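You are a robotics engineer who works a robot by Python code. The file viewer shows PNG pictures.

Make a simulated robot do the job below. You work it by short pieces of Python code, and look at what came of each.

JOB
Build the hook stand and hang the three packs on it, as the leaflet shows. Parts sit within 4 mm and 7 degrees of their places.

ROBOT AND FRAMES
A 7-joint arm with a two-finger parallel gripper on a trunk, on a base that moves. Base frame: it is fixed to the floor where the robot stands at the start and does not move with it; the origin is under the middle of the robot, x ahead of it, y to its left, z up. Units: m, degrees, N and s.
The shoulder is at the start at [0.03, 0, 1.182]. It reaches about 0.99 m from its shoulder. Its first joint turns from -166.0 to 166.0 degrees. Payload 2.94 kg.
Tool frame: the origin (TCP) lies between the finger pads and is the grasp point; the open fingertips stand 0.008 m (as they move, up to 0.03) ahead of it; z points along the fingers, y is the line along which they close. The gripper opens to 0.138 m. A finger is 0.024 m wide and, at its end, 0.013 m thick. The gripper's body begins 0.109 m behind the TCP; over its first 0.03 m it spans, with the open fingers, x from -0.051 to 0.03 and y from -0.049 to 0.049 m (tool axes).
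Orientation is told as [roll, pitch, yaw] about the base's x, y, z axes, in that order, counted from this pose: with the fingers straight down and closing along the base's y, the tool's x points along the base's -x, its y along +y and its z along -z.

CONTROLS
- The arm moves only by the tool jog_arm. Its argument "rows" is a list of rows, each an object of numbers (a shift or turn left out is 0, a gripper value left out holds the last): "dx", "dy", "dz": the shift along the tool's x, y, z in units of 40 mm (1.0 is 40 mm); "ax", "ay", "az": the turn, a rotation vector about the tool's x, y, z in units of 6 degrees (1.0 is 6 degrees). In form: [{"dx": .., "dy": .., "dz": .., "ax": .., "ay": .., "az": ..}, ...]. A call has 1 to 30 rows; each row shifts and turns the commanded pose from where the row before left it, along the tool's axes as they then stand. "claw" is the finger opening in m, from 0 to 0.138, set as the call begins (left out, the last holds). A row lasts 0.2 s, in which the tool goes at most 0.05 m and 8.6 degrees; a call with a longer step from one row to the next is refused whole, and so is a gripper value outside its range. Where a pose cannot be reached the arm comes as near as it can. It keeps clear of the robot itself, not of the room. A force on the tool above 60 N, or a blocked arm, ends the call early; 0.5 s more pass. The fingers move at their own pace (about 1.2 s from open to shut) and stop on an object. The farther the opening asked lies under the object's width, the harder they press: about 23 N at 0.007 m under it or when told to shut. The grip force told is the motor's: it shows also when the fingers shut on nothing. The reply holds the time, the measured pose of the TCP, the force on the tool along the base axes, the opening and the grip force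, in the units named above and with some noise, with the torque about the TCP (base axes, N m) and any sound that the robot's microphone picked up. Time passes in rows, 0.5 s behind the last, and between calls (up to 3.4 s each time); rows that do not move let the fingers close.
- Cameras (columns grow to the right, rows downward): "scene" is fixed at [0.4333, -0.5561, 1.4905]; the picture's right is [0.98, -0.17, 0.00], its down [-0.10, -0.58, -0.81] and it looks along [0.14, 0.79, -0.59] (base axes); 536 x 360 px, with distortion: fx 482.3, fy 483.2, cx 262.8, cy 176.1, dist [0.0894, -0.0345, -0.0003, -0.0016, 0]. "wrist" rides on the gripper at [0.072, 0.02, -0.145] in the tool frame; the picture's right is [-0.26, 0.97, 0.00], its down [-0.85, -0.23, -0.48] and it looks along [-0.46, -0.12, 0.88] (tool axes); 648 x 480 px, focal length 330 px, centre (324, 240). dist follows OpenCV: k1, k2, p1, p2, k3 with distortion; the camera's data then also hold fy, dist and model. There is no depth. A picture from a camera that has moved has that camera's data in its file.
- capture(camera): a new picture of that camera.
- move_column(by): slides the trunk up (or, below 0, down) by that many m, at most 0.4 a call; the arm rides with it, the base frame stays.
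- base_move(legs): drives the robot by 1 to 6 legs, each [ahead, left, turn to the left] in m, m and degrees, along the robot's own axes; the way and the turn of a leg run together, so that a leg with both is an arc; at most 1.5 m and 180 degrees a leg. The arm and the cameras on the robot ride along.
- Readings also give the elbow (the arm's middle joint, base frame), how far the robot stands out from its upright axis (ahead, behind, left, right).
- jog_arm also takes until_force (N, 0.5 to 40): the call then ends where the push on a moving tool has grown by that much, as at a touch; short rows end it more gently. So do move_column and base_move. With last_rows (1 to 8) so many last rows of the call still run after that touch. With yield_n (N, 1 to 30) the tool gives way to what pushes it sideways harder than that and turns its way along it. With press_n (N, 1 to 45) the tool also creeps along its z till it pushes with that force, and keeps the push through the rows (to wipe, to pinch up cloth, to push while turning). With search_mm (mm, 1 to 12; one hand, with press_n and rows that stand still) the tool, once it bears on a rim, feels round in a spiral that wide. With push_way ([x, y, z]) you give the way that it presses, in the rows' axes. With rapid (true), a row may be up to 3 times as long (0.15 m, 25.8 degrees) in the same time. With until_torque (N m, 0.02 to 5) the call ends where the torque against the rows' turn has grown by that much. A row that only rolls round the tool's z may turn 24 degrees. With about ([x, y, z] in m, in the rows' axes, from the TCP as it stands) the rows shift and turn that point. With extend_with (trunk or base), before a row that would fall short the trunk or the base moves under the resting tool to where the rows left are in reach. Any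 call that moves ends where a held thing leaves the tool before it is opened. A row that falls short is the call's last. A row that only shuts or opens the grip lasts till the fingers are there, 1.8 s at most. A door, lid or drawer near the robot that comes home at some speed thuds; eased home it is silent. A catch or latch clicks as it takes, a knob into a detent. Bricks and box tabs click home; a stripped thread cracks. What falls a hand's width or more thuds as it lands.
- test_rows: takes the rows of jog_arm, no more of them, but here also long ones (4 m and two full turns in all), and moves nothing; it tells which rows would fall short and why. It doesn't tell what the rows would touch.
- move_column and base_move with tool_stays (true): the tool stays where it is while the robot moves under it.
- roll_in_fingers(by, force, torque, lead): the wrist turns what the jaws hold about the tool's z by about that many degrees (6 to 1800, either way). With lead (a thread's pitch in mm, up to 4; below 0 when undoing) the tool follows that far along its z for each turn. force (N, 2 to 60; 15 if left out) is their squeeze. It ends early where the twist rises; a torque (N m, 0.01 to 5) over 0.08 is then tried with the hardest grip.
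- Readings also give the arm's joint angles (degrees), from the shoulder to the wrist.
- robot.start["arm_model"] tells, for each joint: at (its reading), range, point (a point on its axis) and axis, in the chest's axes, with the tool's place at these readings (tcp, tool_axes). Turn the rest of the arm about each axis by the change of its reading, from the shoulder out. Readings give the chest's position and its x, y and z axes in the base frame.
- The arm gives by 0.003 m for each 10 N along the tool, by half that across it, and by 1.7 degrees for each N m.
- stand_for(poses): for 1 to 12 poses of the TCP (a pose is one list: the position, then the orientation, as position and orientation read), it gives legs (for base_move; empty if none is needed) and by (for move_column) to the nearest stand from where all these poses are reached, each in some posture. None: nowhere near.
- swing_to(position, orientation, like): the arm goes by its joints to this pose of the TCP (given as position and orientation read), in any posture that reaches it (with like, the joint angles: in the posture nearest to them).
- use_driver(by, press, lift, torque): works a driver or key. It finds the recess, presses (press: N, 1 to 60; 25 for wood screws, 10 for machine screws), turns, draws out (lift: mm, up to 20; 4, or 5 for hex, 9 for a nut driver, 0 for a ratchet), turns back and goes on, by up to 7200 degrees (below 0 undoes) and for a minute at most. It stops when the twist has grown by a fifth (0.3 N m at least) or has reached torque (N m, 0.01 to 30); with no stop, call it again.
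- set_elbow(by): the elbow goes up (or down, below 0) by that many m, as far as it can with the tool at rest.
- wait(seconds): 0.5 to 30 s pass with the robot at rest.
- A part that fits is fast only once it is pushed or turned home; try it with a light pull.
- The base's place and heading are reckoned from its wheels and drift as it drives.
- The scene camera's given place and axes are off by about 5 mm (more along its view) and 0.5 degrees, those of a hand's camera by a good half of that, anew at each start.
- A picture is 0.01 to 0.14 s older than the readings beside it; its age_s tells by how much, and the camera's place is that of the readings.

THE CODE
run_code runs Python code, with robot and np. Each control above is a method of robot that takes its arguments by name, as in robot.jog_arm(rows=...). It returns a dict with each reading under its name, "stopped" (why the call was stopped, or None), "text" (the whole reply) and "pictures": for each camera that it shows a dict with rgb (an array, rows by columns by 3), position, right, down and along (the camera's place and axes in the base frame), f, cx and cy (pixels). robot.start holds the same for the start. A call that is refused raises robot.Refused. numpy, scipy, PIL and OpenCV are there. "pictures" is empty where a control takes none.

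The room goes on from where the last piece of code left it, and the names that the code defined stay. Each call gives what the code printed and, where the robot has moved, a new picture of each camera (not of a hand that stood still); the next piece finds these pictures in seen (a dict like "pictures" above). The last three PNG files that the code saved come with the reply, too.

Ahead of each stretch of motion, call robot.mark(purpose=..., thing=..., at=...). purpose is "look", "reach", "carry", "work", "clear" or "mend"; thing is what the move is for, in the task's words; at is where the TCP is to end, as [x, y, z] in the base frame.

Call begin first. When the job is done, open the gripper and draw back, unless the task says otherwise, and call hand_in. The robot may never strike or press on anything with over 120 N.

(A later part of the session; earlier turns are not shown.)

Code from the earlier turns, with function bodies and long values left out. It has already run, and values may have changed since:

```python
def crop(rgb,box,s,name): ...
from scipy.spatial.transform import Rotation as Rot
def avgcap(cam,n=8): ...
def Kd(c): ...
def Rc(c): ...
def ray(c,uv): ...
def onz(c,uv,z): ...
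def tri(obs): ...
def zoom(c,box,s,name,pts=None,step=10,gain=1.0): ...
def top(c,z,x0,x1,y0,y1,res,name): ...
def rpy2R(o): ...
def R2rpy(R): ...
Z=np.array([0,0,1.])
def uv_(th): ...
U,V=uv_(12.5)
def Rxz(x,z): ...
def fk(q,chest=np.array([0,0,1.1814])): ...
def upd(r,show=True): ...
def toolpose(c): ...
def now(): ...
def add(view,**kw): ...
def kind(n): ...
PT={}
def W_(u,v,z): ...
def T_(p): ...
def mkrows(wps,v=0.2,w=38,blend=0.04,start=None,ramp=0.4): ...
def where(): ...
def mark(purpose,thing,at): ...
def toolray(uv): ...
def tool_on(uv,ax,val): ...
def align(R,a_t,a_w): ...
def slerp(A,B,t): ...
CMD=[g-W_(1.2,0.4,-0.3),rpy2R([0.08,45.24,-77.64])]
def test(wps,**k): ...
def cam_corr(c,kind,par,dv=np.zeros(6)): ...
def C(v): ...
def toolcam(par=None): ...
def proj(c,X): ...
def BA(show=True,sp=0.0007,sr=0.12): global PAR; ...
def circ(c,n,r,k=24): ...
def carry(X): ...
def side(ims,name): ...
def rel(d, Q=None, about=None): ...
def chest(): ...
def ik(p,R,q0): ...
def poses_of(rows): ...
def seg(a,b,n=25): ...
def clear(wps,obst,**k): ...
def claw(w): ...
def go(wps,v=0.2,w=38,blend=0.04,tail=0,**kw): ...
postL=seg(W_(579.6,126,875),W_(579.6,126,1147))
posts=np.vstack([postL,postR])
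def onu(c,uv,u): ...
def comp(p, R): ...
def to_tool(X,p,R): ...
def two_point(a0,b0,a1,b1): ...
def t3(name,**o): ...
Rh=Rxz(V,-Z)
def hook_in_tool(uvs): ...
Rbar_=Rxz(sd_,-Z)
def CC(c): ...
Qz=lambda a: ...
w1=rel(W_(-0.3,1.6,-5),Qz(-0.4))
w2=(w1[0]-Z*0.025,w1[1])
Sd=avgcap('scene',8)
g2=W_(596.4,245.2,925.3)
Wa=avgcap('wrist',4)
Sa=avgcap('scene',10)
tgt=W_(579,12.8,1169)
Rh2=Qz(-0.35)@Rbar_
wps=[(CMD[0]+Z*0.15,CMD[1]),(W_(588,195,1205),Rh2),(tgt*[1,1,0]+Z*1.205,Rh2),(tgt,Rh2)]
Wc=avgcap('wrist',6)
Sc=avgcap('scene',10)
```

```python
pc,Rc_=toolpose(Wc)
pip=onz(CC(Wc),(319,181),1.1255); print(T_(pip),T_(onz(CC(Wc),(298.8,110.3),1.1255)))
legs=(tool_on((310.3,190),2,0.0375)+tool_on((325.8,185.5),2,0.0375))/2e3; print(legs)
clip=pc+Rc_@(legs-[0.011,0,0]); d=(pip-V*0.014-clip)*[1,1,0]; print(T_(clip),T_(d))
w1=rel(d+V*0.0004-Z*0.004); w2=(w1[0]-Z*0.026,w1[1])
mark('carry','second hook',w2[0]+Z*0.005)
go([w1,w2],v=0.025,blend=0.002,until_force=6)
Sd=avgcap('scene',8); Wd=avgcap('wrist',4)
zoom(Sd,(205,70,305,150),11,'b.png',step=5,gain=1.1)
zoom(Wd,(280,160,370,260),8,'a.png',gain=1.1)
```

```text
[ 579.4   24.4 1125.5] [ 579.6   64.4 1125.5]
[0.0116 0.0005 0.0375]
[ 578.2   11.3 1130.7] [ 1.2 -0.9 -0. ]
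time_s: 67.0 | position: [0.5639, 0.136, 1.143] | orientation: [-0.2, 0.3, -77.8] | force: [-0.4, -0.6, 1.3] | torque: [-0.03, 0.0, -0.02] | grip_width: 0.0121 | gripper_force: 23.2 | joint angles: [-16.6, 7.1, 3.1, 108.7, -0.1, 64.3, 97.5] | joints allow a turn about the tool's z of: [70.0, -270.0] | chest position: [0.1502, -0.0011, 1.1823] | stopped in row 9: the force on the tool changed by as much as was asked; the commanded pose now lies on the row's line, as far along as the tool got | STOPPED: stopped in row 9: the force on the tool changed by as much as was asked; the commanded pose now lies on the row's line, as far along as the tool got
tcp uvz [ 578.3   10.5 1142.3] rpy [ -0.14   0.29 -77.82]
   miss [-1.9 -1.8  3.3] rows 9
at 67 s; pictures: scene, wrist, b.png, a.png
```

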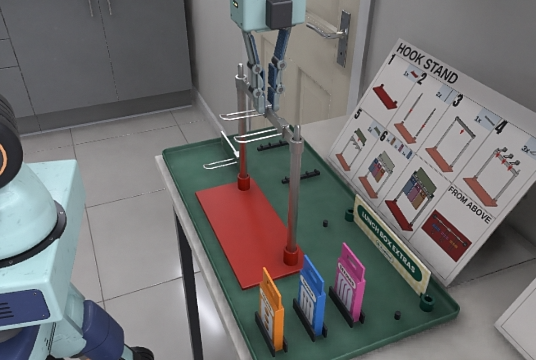

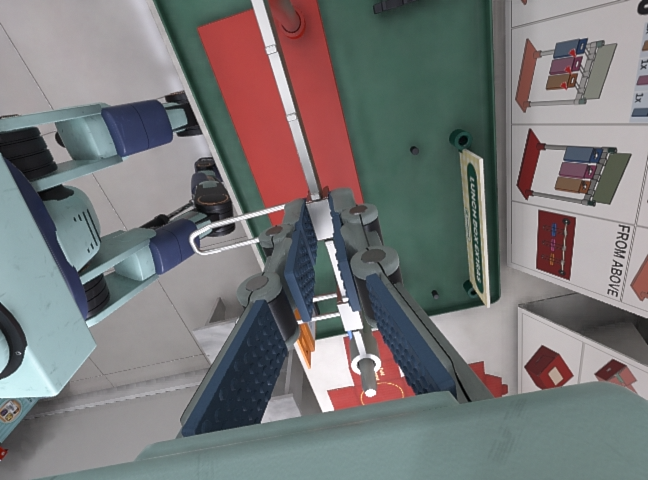

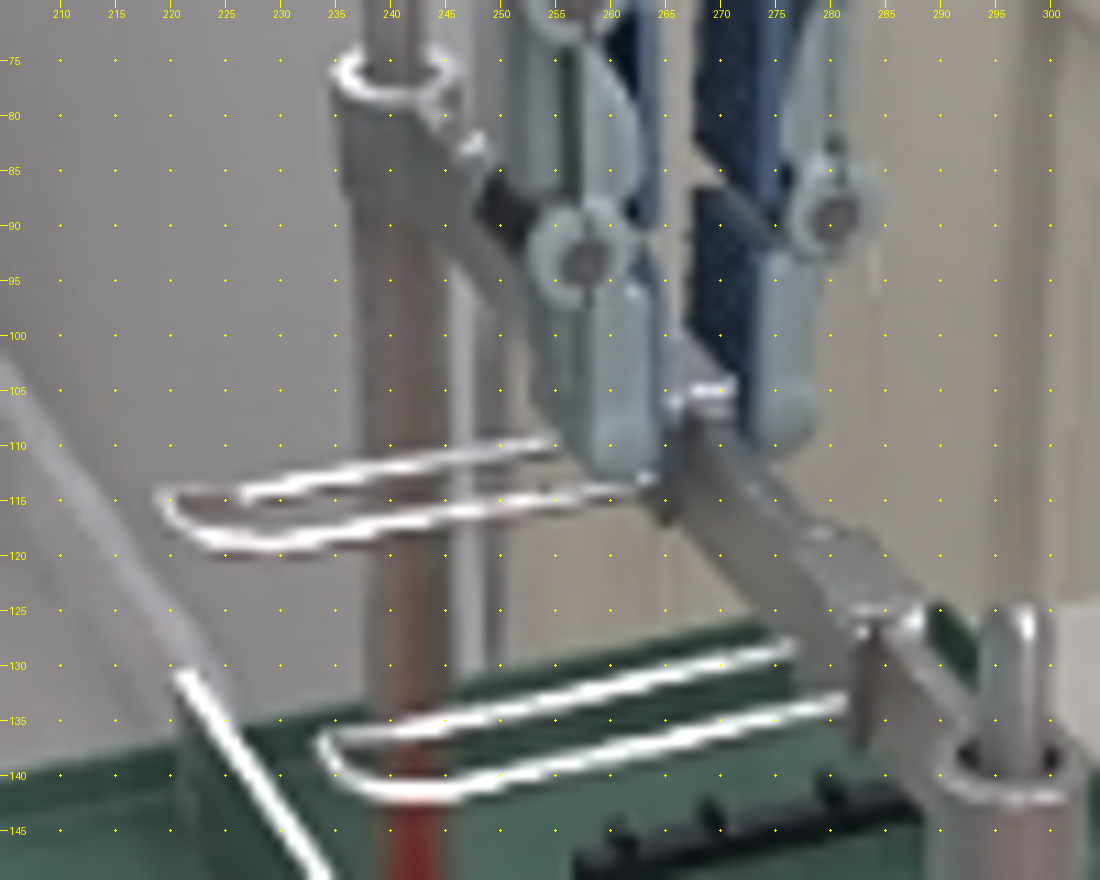

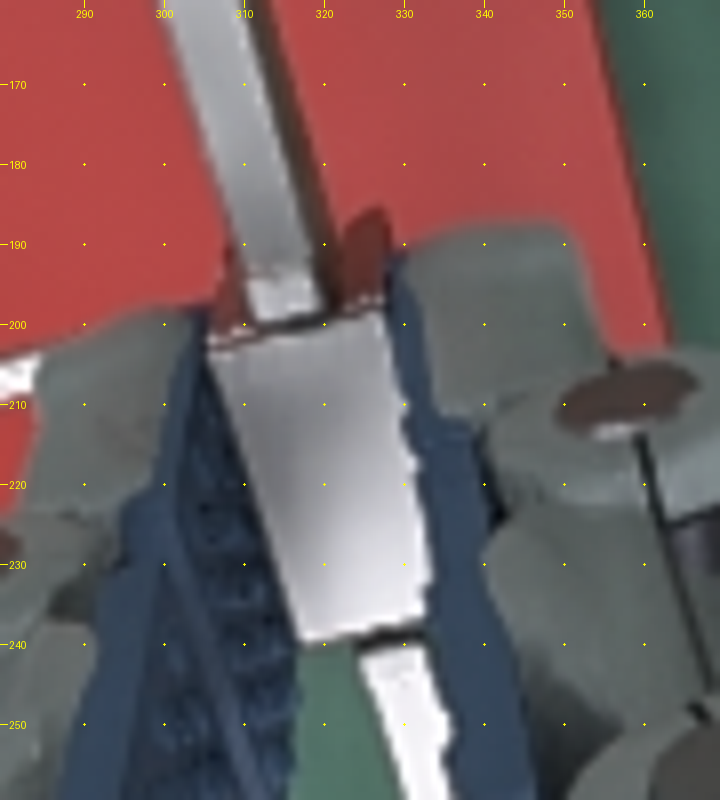

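```python
b_=np.radians(10); Rh3=Rxz(V,-Z*np.cos(b_)-V*np.sin(b_))
g3=W_(595.8,200,898.7)-Rh3[:,2]*0.028
wps=[(CMD[0]*[1,1,0]+Z*1.2,CMD[1]),(g3*[1,1,0]+Z*1.2,Rh3),(g3,Rh3)]
clear(wps,postL,blend=[0.025,0.035,0])
mark('clear','second hook',wps[0][0])
claw(0.03)
mark('reach','third hook',g3)
go(wps,blend=[0.025,0.035,0])
Wa=avgcap('wrist',4); Sa=avgcap('scene',10)
zoom(Wa,(180,150,400,330),5,'a.png')
```

```text
[ 580.2   12.3 1151.7] [-17.   6.   3. 108.  -0.  66.  98.] fore 299 wrist 161 cam 157 fing 114
[ 580.2   12.5 1179.6] [-17.   5.   3. 105.  -0.  70.  98.] fore 325 wrist 181 cam 184 fing 114
[ 581.6   30.1 1199.4] [-19.   5.   5. 101.  -1.  74. 102.] fore 337 wrist 187 cam 199 fing 99
[ 584.6   66.8 1200. ] [-22.   7.   7.  99.  -4.  75. 108.] fore 328 wrist 171 cam 197 fing 66
[ 587.6  104.2 1200. ] [-26.  10.   9.  95.  -6.  77. 115.] fore 324 wrist 162 cam 203 fing 36
[ 590.7  141.5 1200. ] [-30.  14.  11.  91.  -9.  79. 121.] fore 327 wrist 164 cam 218 fing 30
[ 593.6  178.3 1199.4] [-35.  18.  13.  85. -11.  82. 126.] fore 334 wrist 175 cam 238 fing 56
[ 595.5  200.9 1184.6] [-37.  21.  13.  83. -13.  82. 130.] fore 327 wrist 173 cam 242 fing 73
[ 595.8  204.9 1151.1] [-38.  23.  13.  87. -13.  77. 131.] fore 299 wrist 149 cam 224 fing 76
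[ 595.8  204.9 1113.6] [-38.  25.  13.  90. -14.  72. 132.] fore 267 wrist 124 cam 203 fing 76
[ 595.8  204.9 1076.2] [-38.  27.  13.  93. -15.  67. 134.] fore 234 wrist 106 cam 188 fing 76
[ 595.8  204.9 1038.7] [-38.  30.  12.  96. -16.  62. 135.] fore 204 wrist 99 cam 180 fing 76
[ 595.8  204.9 1001.2] [-39.  33.  11.  98. -17.  57. 136.] fore 176 wrist 99 cam 179 fing 76
[595.8 204.9 963.7] [-39.  36.  11.  99. -18.  53. 138.] fore 151 wrist 99 cam 179 fing 76
[595.8 204.9 935.6] [-40.  39.  10.  99. -19.  49. 139.] fore 135 wrist 99 cam 179 fing 76
[595.8 204.9 926.3] [-40.  40.  10.  99. -19.  48. 139.] fore 131 wrist 99 cam 179 fing 76
time_s: 67.8 | position: [0.5639, 0.136, 1.1431] | orientation: [-0.2, 0.3, -77.8] | force: [0.0, 0.1, 1.0] | mean force: [0.04, -0.02, 0.61] | torque: [0.01, -0.05, -0.01] | grip_width: 0.0303 | gripper_force: 0.0 | joint angles: [-16.6, 7.1, 3.1, 108.7, -0.1, 64.3, 97.5] | joints allow a turn about the tool's z of: [70.0, -270.0] | chest position: [0.1502, -0.0011, 1.1823] | STOPPED: None
time_s: 71.5 | position: [0.537, 0.3272, 0.9261] | orientation: [-0.1, -9.8, -77.2] | force: [-0.2, 0.4, 0.3] | torque: [0.03, 0.0, -0.01] | grip_width: 0.0304 | gripper_force: 0.1 | joint angles: [-40.2, 39.9, 9.2, 100.0, -18.9, 47.7, 138.4] | joints allow a turn about the tool's z of: [90.0, -340.0] | chest position: [0.1502, -0.0011, 1.1824] | STOPPED: None
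tcp uvz [593.7 203.6 925.8] rpy [ -0.04  -9.76 -77.28]
   miss [-2.1 -1.2 -0.5] rows 16
at 71 s; pictures: scene, wrist, a.png
```

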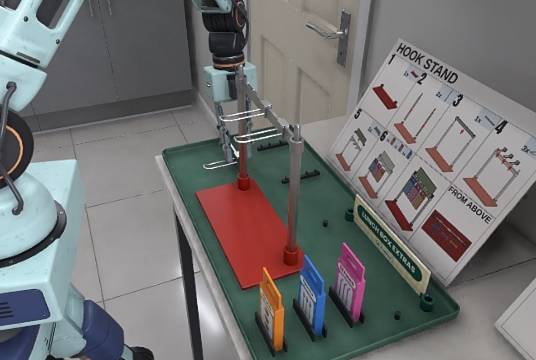

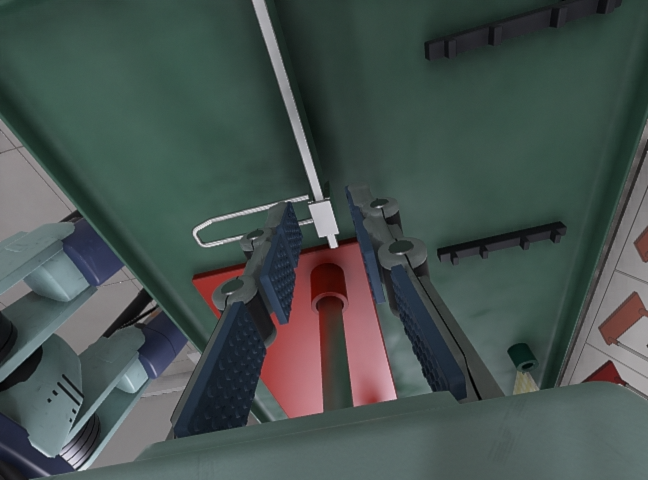

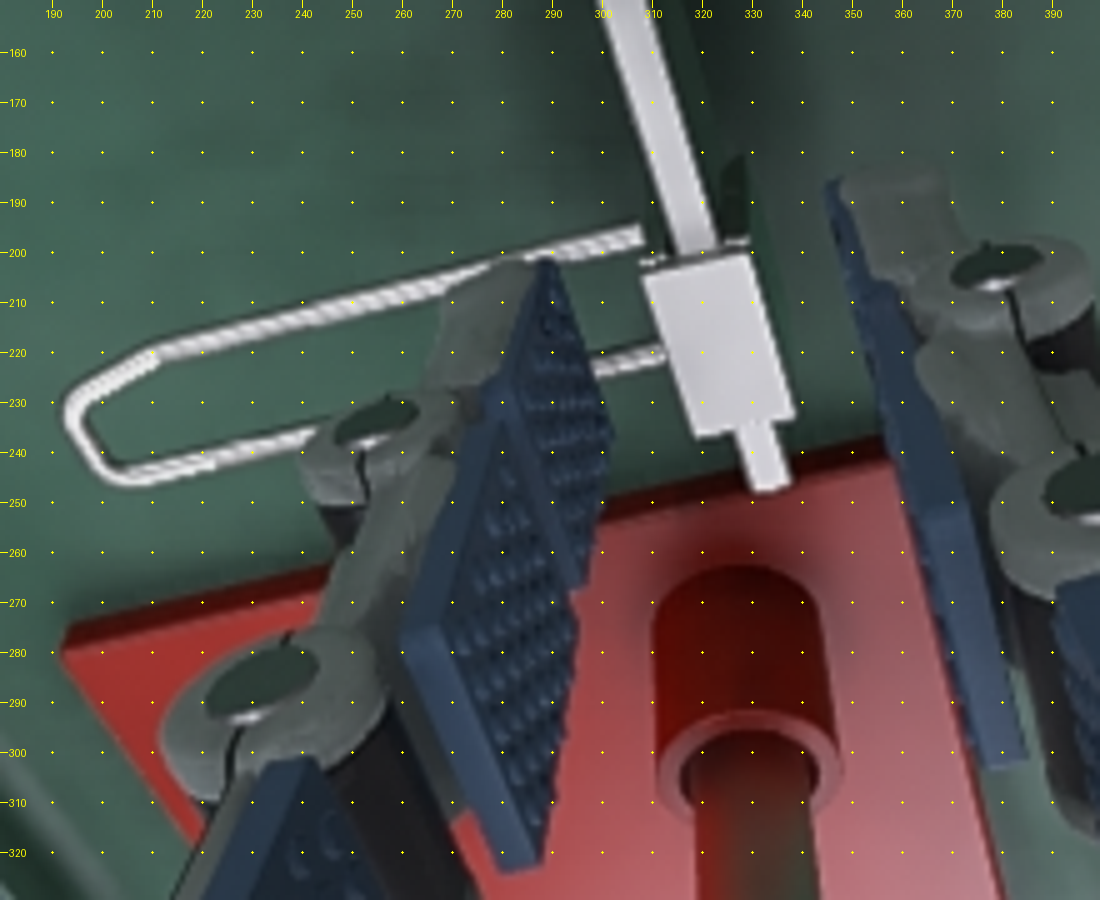

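```python
pa,Ra=toolpose(Wa); top=onz(CC(Wa),(323.7,218.7),0.908); print(T_(top),T_(top-pa)); top_t=Ra.T@(top-pa)
claw(0.0); pg,Rg=where(); Wb=avgcap('wrist',3)
Rh4=Qz(-0.55)@Rh3
tgt=W_(580,80.2,1151)-Rh4@top_t
wps=[(CMD[0]*[1,1,0]+Z*1.205,Rh4),(tgt*[1,1,0]+Z*1.205,Rh4),(tgt,Rh4)]
mark('carry','third hook',tgt)
go(wps,blend=[0.035,0.025,0])
Wc=avgcap('wrist',6); Sc=avgcap('scene',10)
zoom(Wc,(180,70,400,290),5,'a.png',gain=1.1)
zoom(Sc,(190,45,290,135),11,'b.png',step=5,gain=1.1)
```

```text
[594.4 201.2 908. ] [  0.8  -2.5 -17.8]
time_s: 72.2 | position: [0.5371, 0.3265, 0.9247] | orientation: [0.0, -9.8, -77.3] | force: [3.0, -0.4, -0.3] | mean force: [1.11, 0.12, -0.27] | torque: [0.02, -0.09, -0.04] | grip_width: 0.0118 | gripper_force: 23.3 | joint angles: [-40.2, 39.8, 9.2, 100.1, -19.0, 47.6, 138.5] | joints allow a turn about the tool's z of: [90.0, -340.0] | chest position: [0.1505, -0.0011, 1.1824] | STOPPED: None
tcp uvz [594.6 201.2 926.4] rpy [  0.19  -9.7  -77.37]
time_s: 75.3 | position: [0.5467, 0.2041, 1.1682] | orientation: [0.1, -9.9, -77.7] | force: [0.4, 0.1, -0.7] | torque: [-0.02, 0.0, 0.02] | grip_width: 0.0118 | gripper_force: 23.7 | joint angles: [-29.5, 10.2, 6.4, 101.1, -10.7, 72.9, 117.0] | joints allow a turn about the tool's z of: [50.0, -330.0] | chest position: [0.1502, -0.001, 1.1824] | STOPPED: None
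tcp uvz [ 578.    80.9 1169.1] rpy [  0.03  -9.94 -77.68]
   miss [-1.2 -1.8  0.3] rows 13
at 75 s; pictures: scene, wrist, a.png, b.png
```

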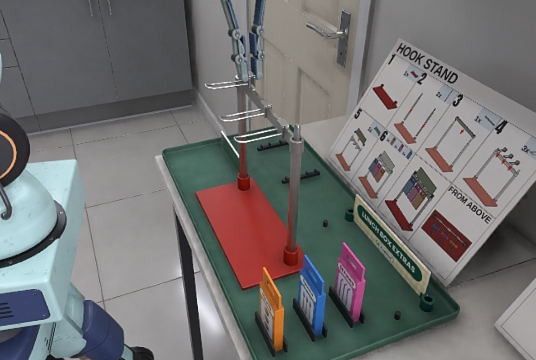

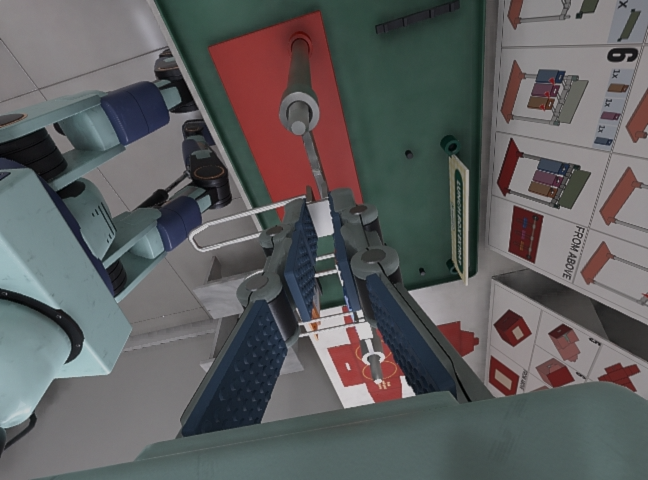

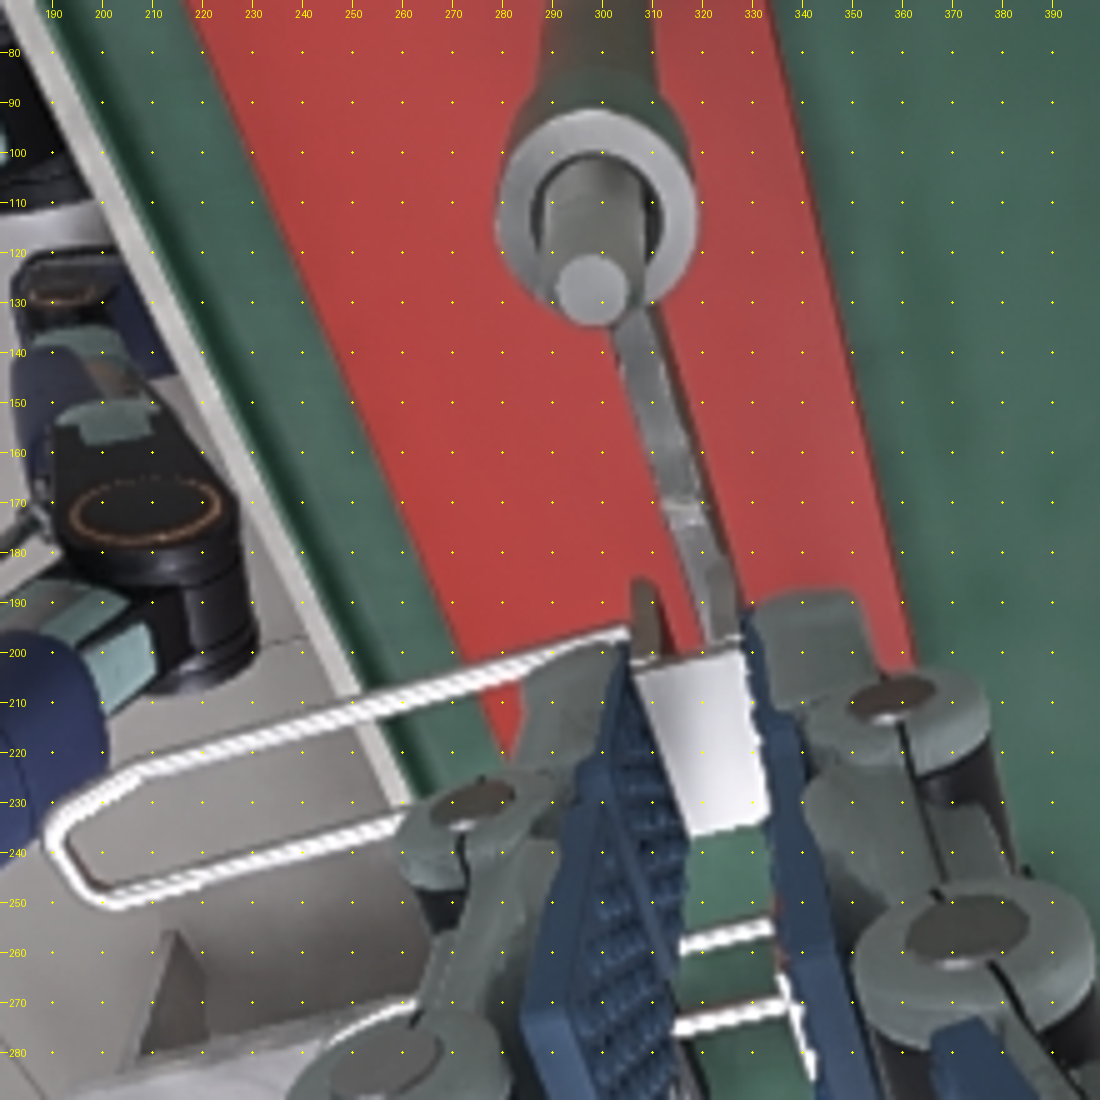

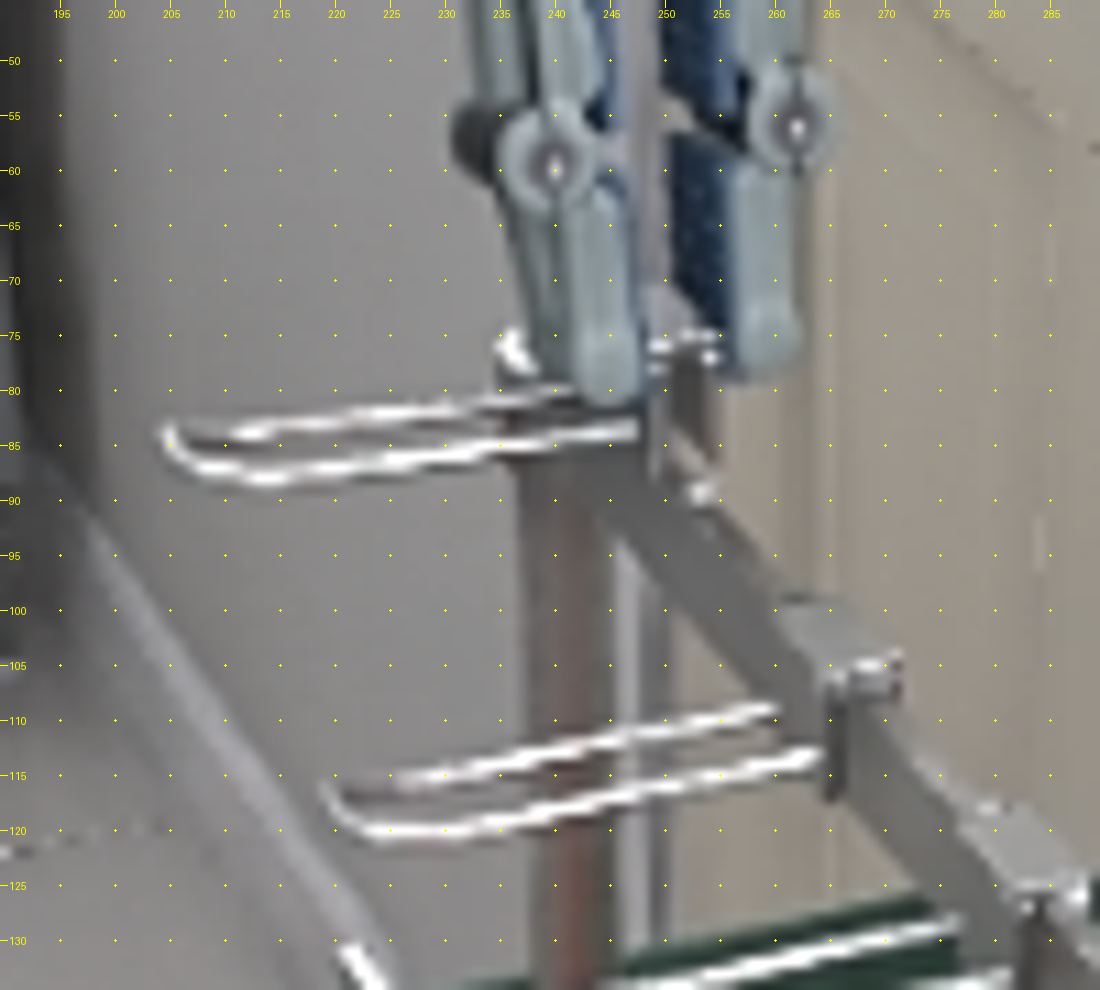

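```python
pc,Rc_=toolpose(Wc); WcL=Wc
pip=onz(CC(Wc),(316.6,173.2),1.1255); print('pip',T_(pip),'eye',T_(onz(CC(Wc),(298.8,112.7),1.1232)),'pinL',T_(onz(CC(Wc),(297.8,127.5),1.1465)))
topc=onz(CC(Wc),(322.2,219),pc[2]-0.0178); print('top',T_(topc))
legs=(onz(CC(Wc),(308,185.3),pc[2]-0.038)+onz(CC(Wc),(323.8,181),pc[2]-0.038))/2; print('legs',T_(legs))
d=(pip-V*0.014-(topc+legs-V*0.011)/2)*[1,1,0]; print(T_(d))
assert np.linalg.norm(d)<0.004
w1=rel(d-Z*0.004); w2=(w1[0]-Z*0.026,w1[1])
mark('carry','third hook',w2[0]+Z*0.005)
go([w1,w2],v=0.025,blend=0.002,until_force=6)
Sd=avgcap('scene',8); Wd=avgcap('wrist',4)
zoom(Sd,(195,60,305,150),10,'b.png',step=5,gain=1.1)
zoom(Wd,(270,100,400,410),3.7,'a.png',gain=1.1)
```

```text
pip [ 579.8   92.7 1125.5] eye [ 580.1  126.9 1123.2] pinL [ 579.9  127.3 1146.5]
top [ 578.    78.5 1151.3]
legs [ 578.3   89.6 1131.1]
[ 1.7  0.2 -0. ]
time_s: 77.6 | position: [0.5503, 0.2044, 1.1448] | orientation: [0.1, -9.9, -77.7] | force: [0.3, 0.2, 1.0] | torque: [-0.05, -0.01, -0.03] | grip_width: 0.0118 | gripper_force: 22.7 | joint angles: [-29.6, 11.7, 6.3, 103.2, -11.1, 69.4, 117.7] | joints allow a turn about the tool's z of: [60.0, -300.0] | chest position: [0.1502, -0.0011, 1.1823] | stopped in row 9: the force on the tool changed by as much as was asked; the commanded pose now lies on the row's line, as far along as the tool got | STOPPED: stopped in row 9: the force on the tool changed by as much as was asked; the commanded pose now lies on the row's line, as far along as the tool got
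tcp uvz [ 580.8   81.7 1145.7] rpy [  0.08  -9.86 -77.63]
   miss [-0.1 -1.2  6.9] rows 9
at 78 s; pictures: scene, wrist, b.png, a.png
```

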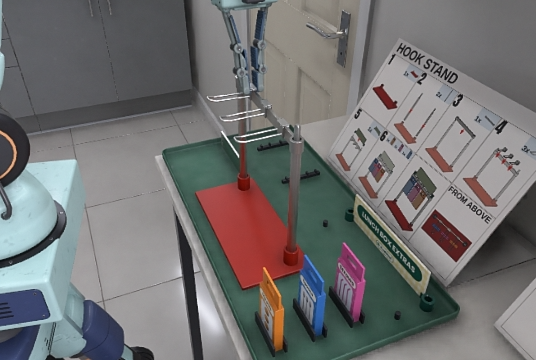

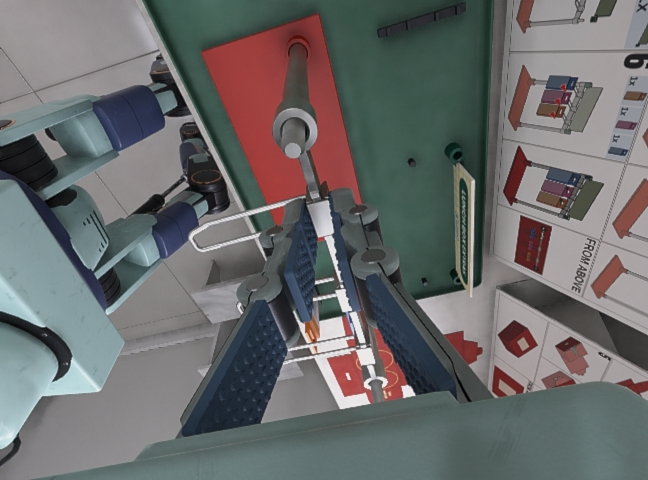

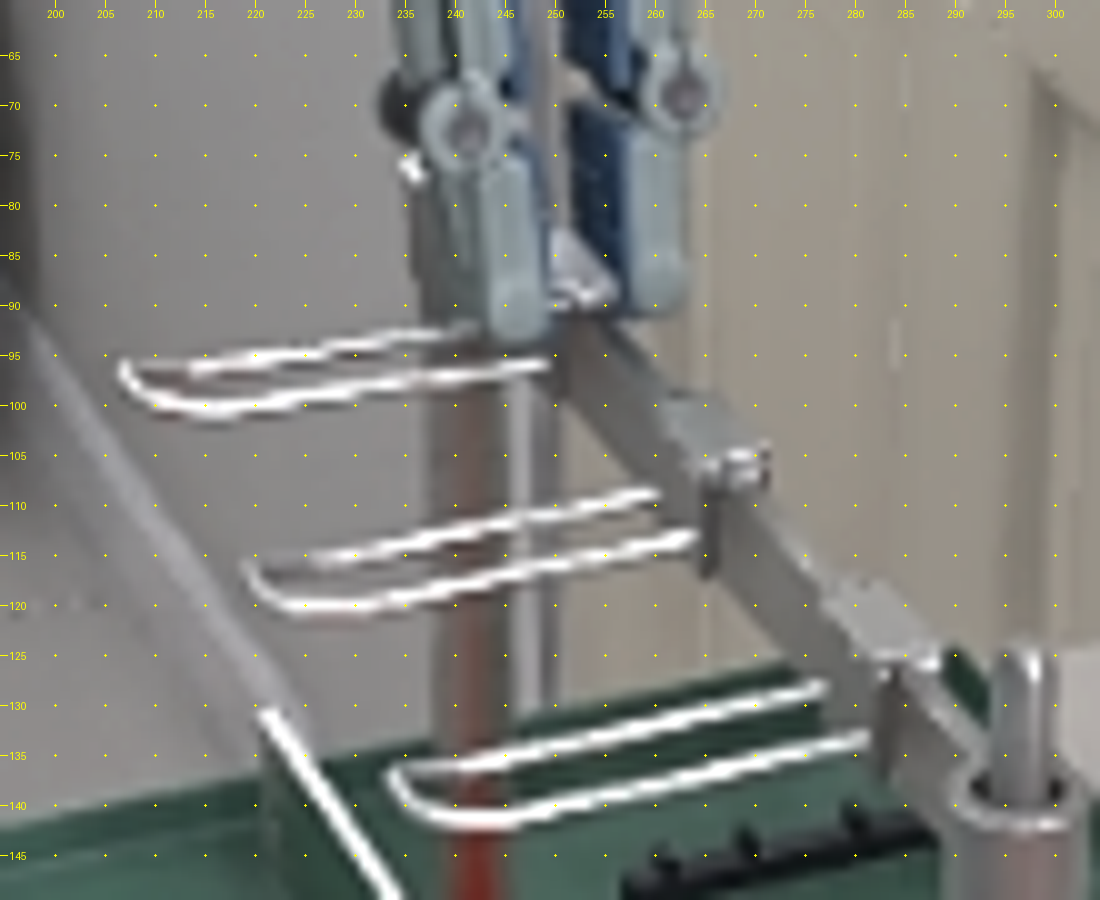

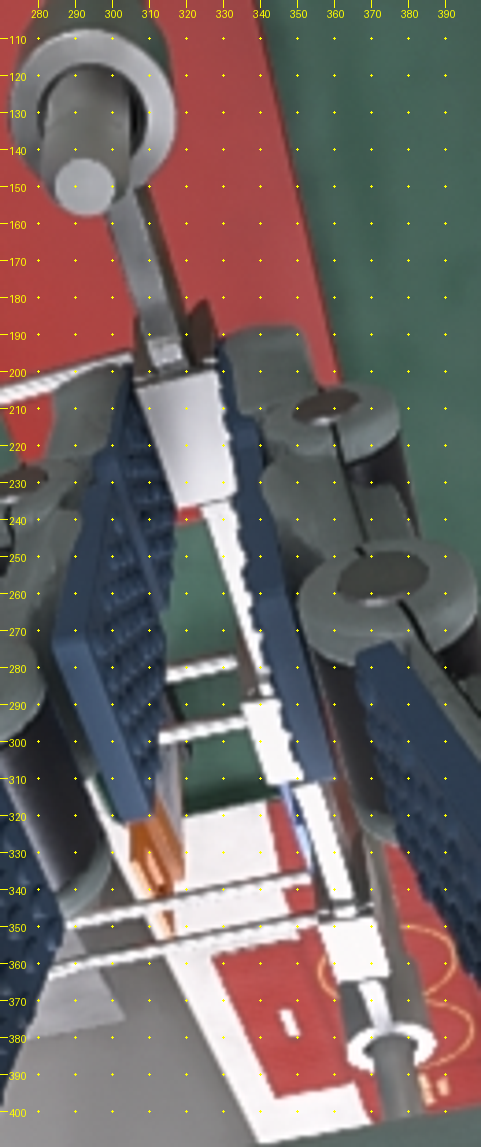

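```python
pd_,Rd_=toolpose(Wd); WdL=Wd
zoom(Wd,(290,170,350,255),12,'a.png',step=5,gain=1.0)
print('pip',T_(onz(CC(Wd),(314.7,194.5),1.1255)),'top',T_(onz(CC(Wd),(322.2,219),pd_[2]-0.0178)),T_(onz(CC(Wd),(322.2,219),1.1262)))
print('pinL',T_(tri([(CC(Wd),(292.5,150)),(CC(WcL),(297.8,127.5)),(C('S'),(239.9,63.5))])[0]))
print('eyeL',T_(tri([(CC(Wd),(294.6,130.5)),(C('S'),(240.4,76))])[0]))
print('clip3',T_(tri([(CC(Wd),(322.2,219)),(C('S'),(250.4,85.6))])[0]))
print('tip3',T_(tri([(CC(Wd),(193.5,243)),(C('S'),(207.3,97))])[0]))
print('clip1',T_(tri([(CC(Wd),(365.7,356)),(C('S'),(282.7,122))])[0]))
```

```text
pip [ 580.7   93.5 1125.5] top [ 580.8   79.3 1127.9] [ 580.6   78.1 1126.2]
pinL [ 580.2  127.2 1146. ]
eyeL [ 580.6  127.  1122.5]
clip3 [ 580.4   77.8 1125.7]
tip3 [ 502.9   79.  1118.7]
clip1 [ 579.2  -57.4 1126. ]
at 78 s; pictures: a.png
```

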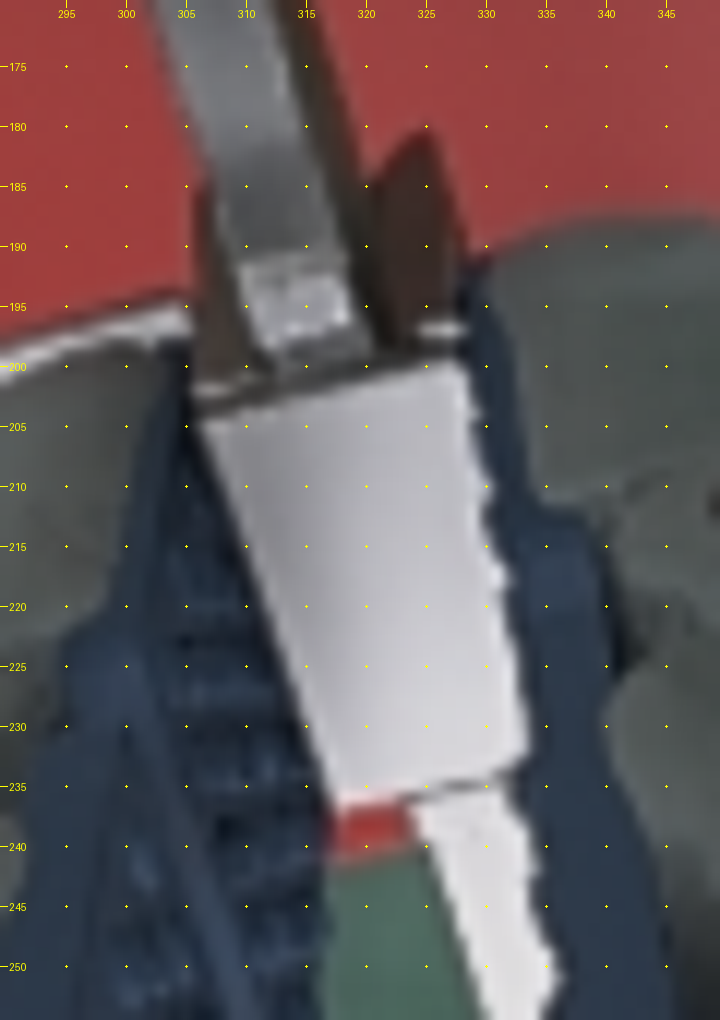

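```python
hd=(PT['hdrL']+PT['hdrTL']-PT['hdrR']-PT['hdrTR']); hd[2]=0; Rhd=Qz(-0.2)@Rxz(hd,-Z)
g5=W_(738.5,-153.3,943)
wps=[(CMD[0]*[1,1,0]+Z*1.195,CMD[1]),(W_(700,-70,1175),Rhd),(g5*[1,1,0]+Z*1.04,Rhd),(g5,Rhd)]
clear(wps,posts,blend=[0.02,0.06,0.05,0]); test(wps)
mark('clear','third hook',wps[0][0])
claw(0.03)
mark('reach','header sign',g5)
go(wps,blend=[0.02,0.06,0.05,0])
Wa=avgcap('wrist',4); Sa=avgcap('scene',10)
zoom(Wa,(230,0,450,380),3.2,'a.png',step=20)
zoom(Sa,(195,60,305,150),10,'b.png',step=5,gain=1.1)
```

```text
[ 580.9   82.9 1155.4] [-30.  11.   6. 102. -11.  71. 118.] fore 276 wrist 118 cam 150 fing 44
[ 581.6   82.  1183.2] [-30.  10.   6.  98. -11.  76. 117.] fore 304 wrist 146 cam 176 fing 50
[ 598.2   60.7 1192.1] [-27.  11.   5.  96.  -9.  76. 112.] fore 316 wrist 162 cam 184 fing 74
[ 621.9   30.3 1188.1] [-23.  13.   3.  94.  -7.  75. 106.] fore 321 wrist 176 cam 188 fing 108
[ 645.6   -0.2 1184.1] [-19.  15.   1.  91.  -5.  74. 100.] fore 332 wrist 197 cam 201 fing 122
[ 669.2  -30.5 1179.9] [-15.  19.   0.  87.  -3.  75.  94.] fore 329 wrist 187 cam 221 fing 116
[ 689.4  -58.4 1169. ] [-12.  22.  -1.  84.  -1.  74.  89.] fore 315 wrist 179 cam 238 fing 119
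[ 704.8  -82.8 1149.1] [-9. 26. -1. 82.  0. 73. 86.] fore 297 wrist 171 cam 229 fing 128
[ 715.6 -103.8 1120.2] [-7. 29. -2. 81.  1. 70. 83.] fore 274 wrist 160 cam 211 fing 137
[ 724.8 -123.6 1088.1] [-5. 32. -2. 81.  1. 66. 81.] fore 250 wrist 156 cam 195 fing 147
[ 732.9 -141.2 1055.3] [-4. 36. -2. 81.  1. 63. 79.] fore 227 wrist 159 cam 186 fing 158
[ 737.5 -151.1 1019.8] [-3. 39. -2. 81.  2. 60. 78.] fore 203 wrist 165 cam 182 fing 165
[ 738.5 -153.3  981.8] [-2. 42. -2. 83.  2. 55. 78.] fore 177 wrist 167 cam 182 fing 167
[ 738.5 -153.3  952.7] [-2. 45. -2. 83.  2. 52. 78.] fore 157 wrist 167 cam 182 fing 167
[ 738.5 -153.3  943. ] [-2. 46. -2. 84.  2. 51. 78.] fore 151 wrist 167 cam 182 fing 167
15 every row is in reach
time_s: 78.1 | position: [0.5502, 0.2043, 1.1448] | orientation: [0.1, -9.9, -77.7] | force: [0.4, 0.4, -0.4] | mean force: [-0.14, -0.07, 0.46] | torque: [-0.01, -0.01, -0.01] | grip_width: 0.0304 | gripper_force: 0.1 | joint angles: [-29.5, 11.7, 6.3, 103.3, -11.1, 69.4, 117.7] | joints allow a turn about the tool's z of: [60.0, -300.0] | chest position: [0.1502, -0.0011, 1.1824] | STOPPED: None
time_s: 81.5 | position: [0.7572, 0.0088, 0.9414] | orientation: [0.0, -0.1, -77.6] | force: [0.1, 0.0, -0.5] | torque: [0.0, -0.01, -0.01] | grip_width: 0.0304 | gripper_force: 0.1 | joint angles: [-2.8, 46.2, -2.6, 83.2, 2.4, 50.7, 77.0] | joints allow a turn about the tool's z of: [130.0, -290.0] | chest position: [0.1503, -0.0011, 1.1824] | STOPPED: None
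tcp uvz [ 738.5 -154.7  940.6] rpy [  0.04  -0.04 -77.5 ]
   miss [ 0.  -1.4 -2.4] rows 15
at 82 s; pictures: scene, wrist, a.png, b.png
```

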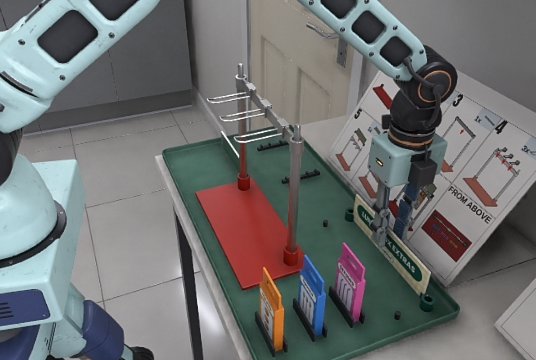

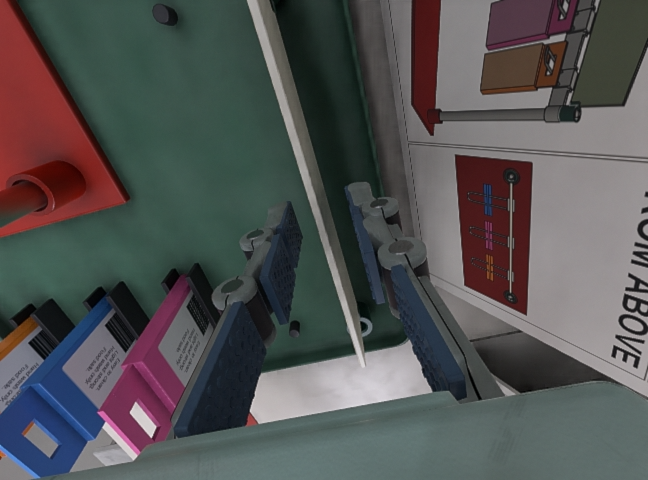

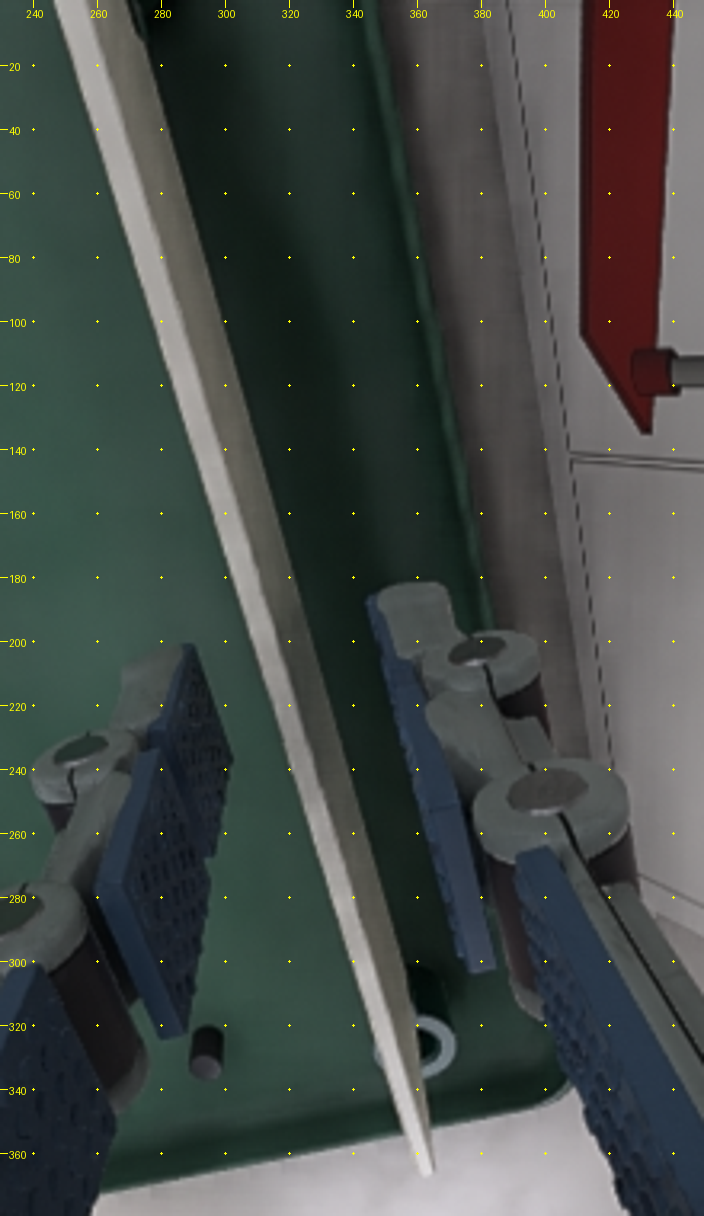

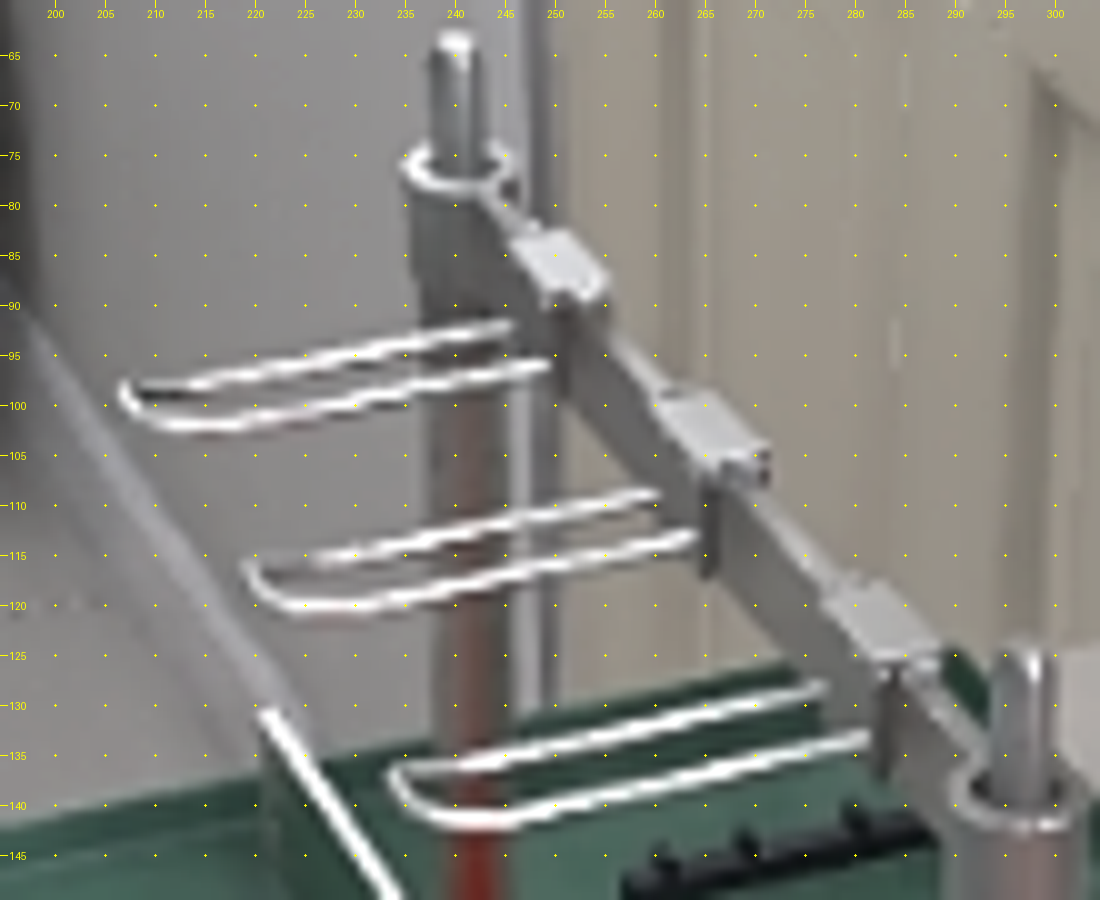

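```python
Whd0=Wa
claw(0.0); pg,Rg=where(); Wb=avgcap('wrist',4)
tgt=W_(580.3,11.5,1232); Rt=Qz(-0.4)@Rbar_
wps=[(CMD[0]+Z*0.08,CMD[1]),(W_(680,-20,1240),Rt),(tgt+Z*0.018,Rt),(tgt,Rt)]
mark('carry','header sign',tgt)
go(wps)
Wc=avgcap('wrist',6); Sc=avgcap('scene',12)
side([zoom(Wb,(320,280,400,380),7,'a.png',gain=1.4),zoom(Wc,(320,280,400,380),7,'a.png',gain=1.4)],'a.png')
zoom(Wc,(230,0,340,90),8,'c.png',gain=1.4)
side([zoom(Sc,(222,15,262,90),13,'b.png',step=5,gain=1.3),zoom(Sc,(278,70,318,145),13,'b.png',step=5,gain=1.3)],'b.png')
```

```text
time_s: 82.3 | position: [0.7572, 0.0089, 0.9414] | orientation: [0.4, 0.4, -77.6] | force: [0.1, 0.0, -0.2] | mean force: [-0.25, 0.17, -0.06] | torque: [0.01, 0.02, 0.0] | grip_width: 0.0039 | gripper_force: 21.1 | joint angles: [-2.4, 46.1, -2.3, 83.4, 2.7, 50.4, 76.6] | joints allow a turn about the tool's z of: [130.0, -290.0] | chest position: [0.1503, -0.0011, 1.1824] | STOPPED: None
tcp uvz [ 739.9 -154.   940. ] rpy [  0.31   0.45 -77.5 ]
time_s: 85.5 | position: [0.5644, 0.1339, 1.2293] | orientation: [0.1, 0.4, -77.5] | force: [0.2, 0.0, -0.7] | torque: [-0.03, 0.0, -0.02] | grip_width: 0.0039 | gripper_force: 20.5 | joint angles: [-19.1, 3.5, 0.2, 98.4, 0.4, 77.8, 96.7] | joints allow a turn about the tool's z of: [70.0, -270.0] | chest position: [0.1505, -0.001, 1.1824] | STOPPED: None
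tcp uvz [ 579.6    9.1 1229.4] rpy [  0.09   0.31 -77.6 ]
   miss [-0.7 -2.4 -2.6] rows 14
at 85 s; pictures: scene, wrist, a.png, c.png, b.png
```

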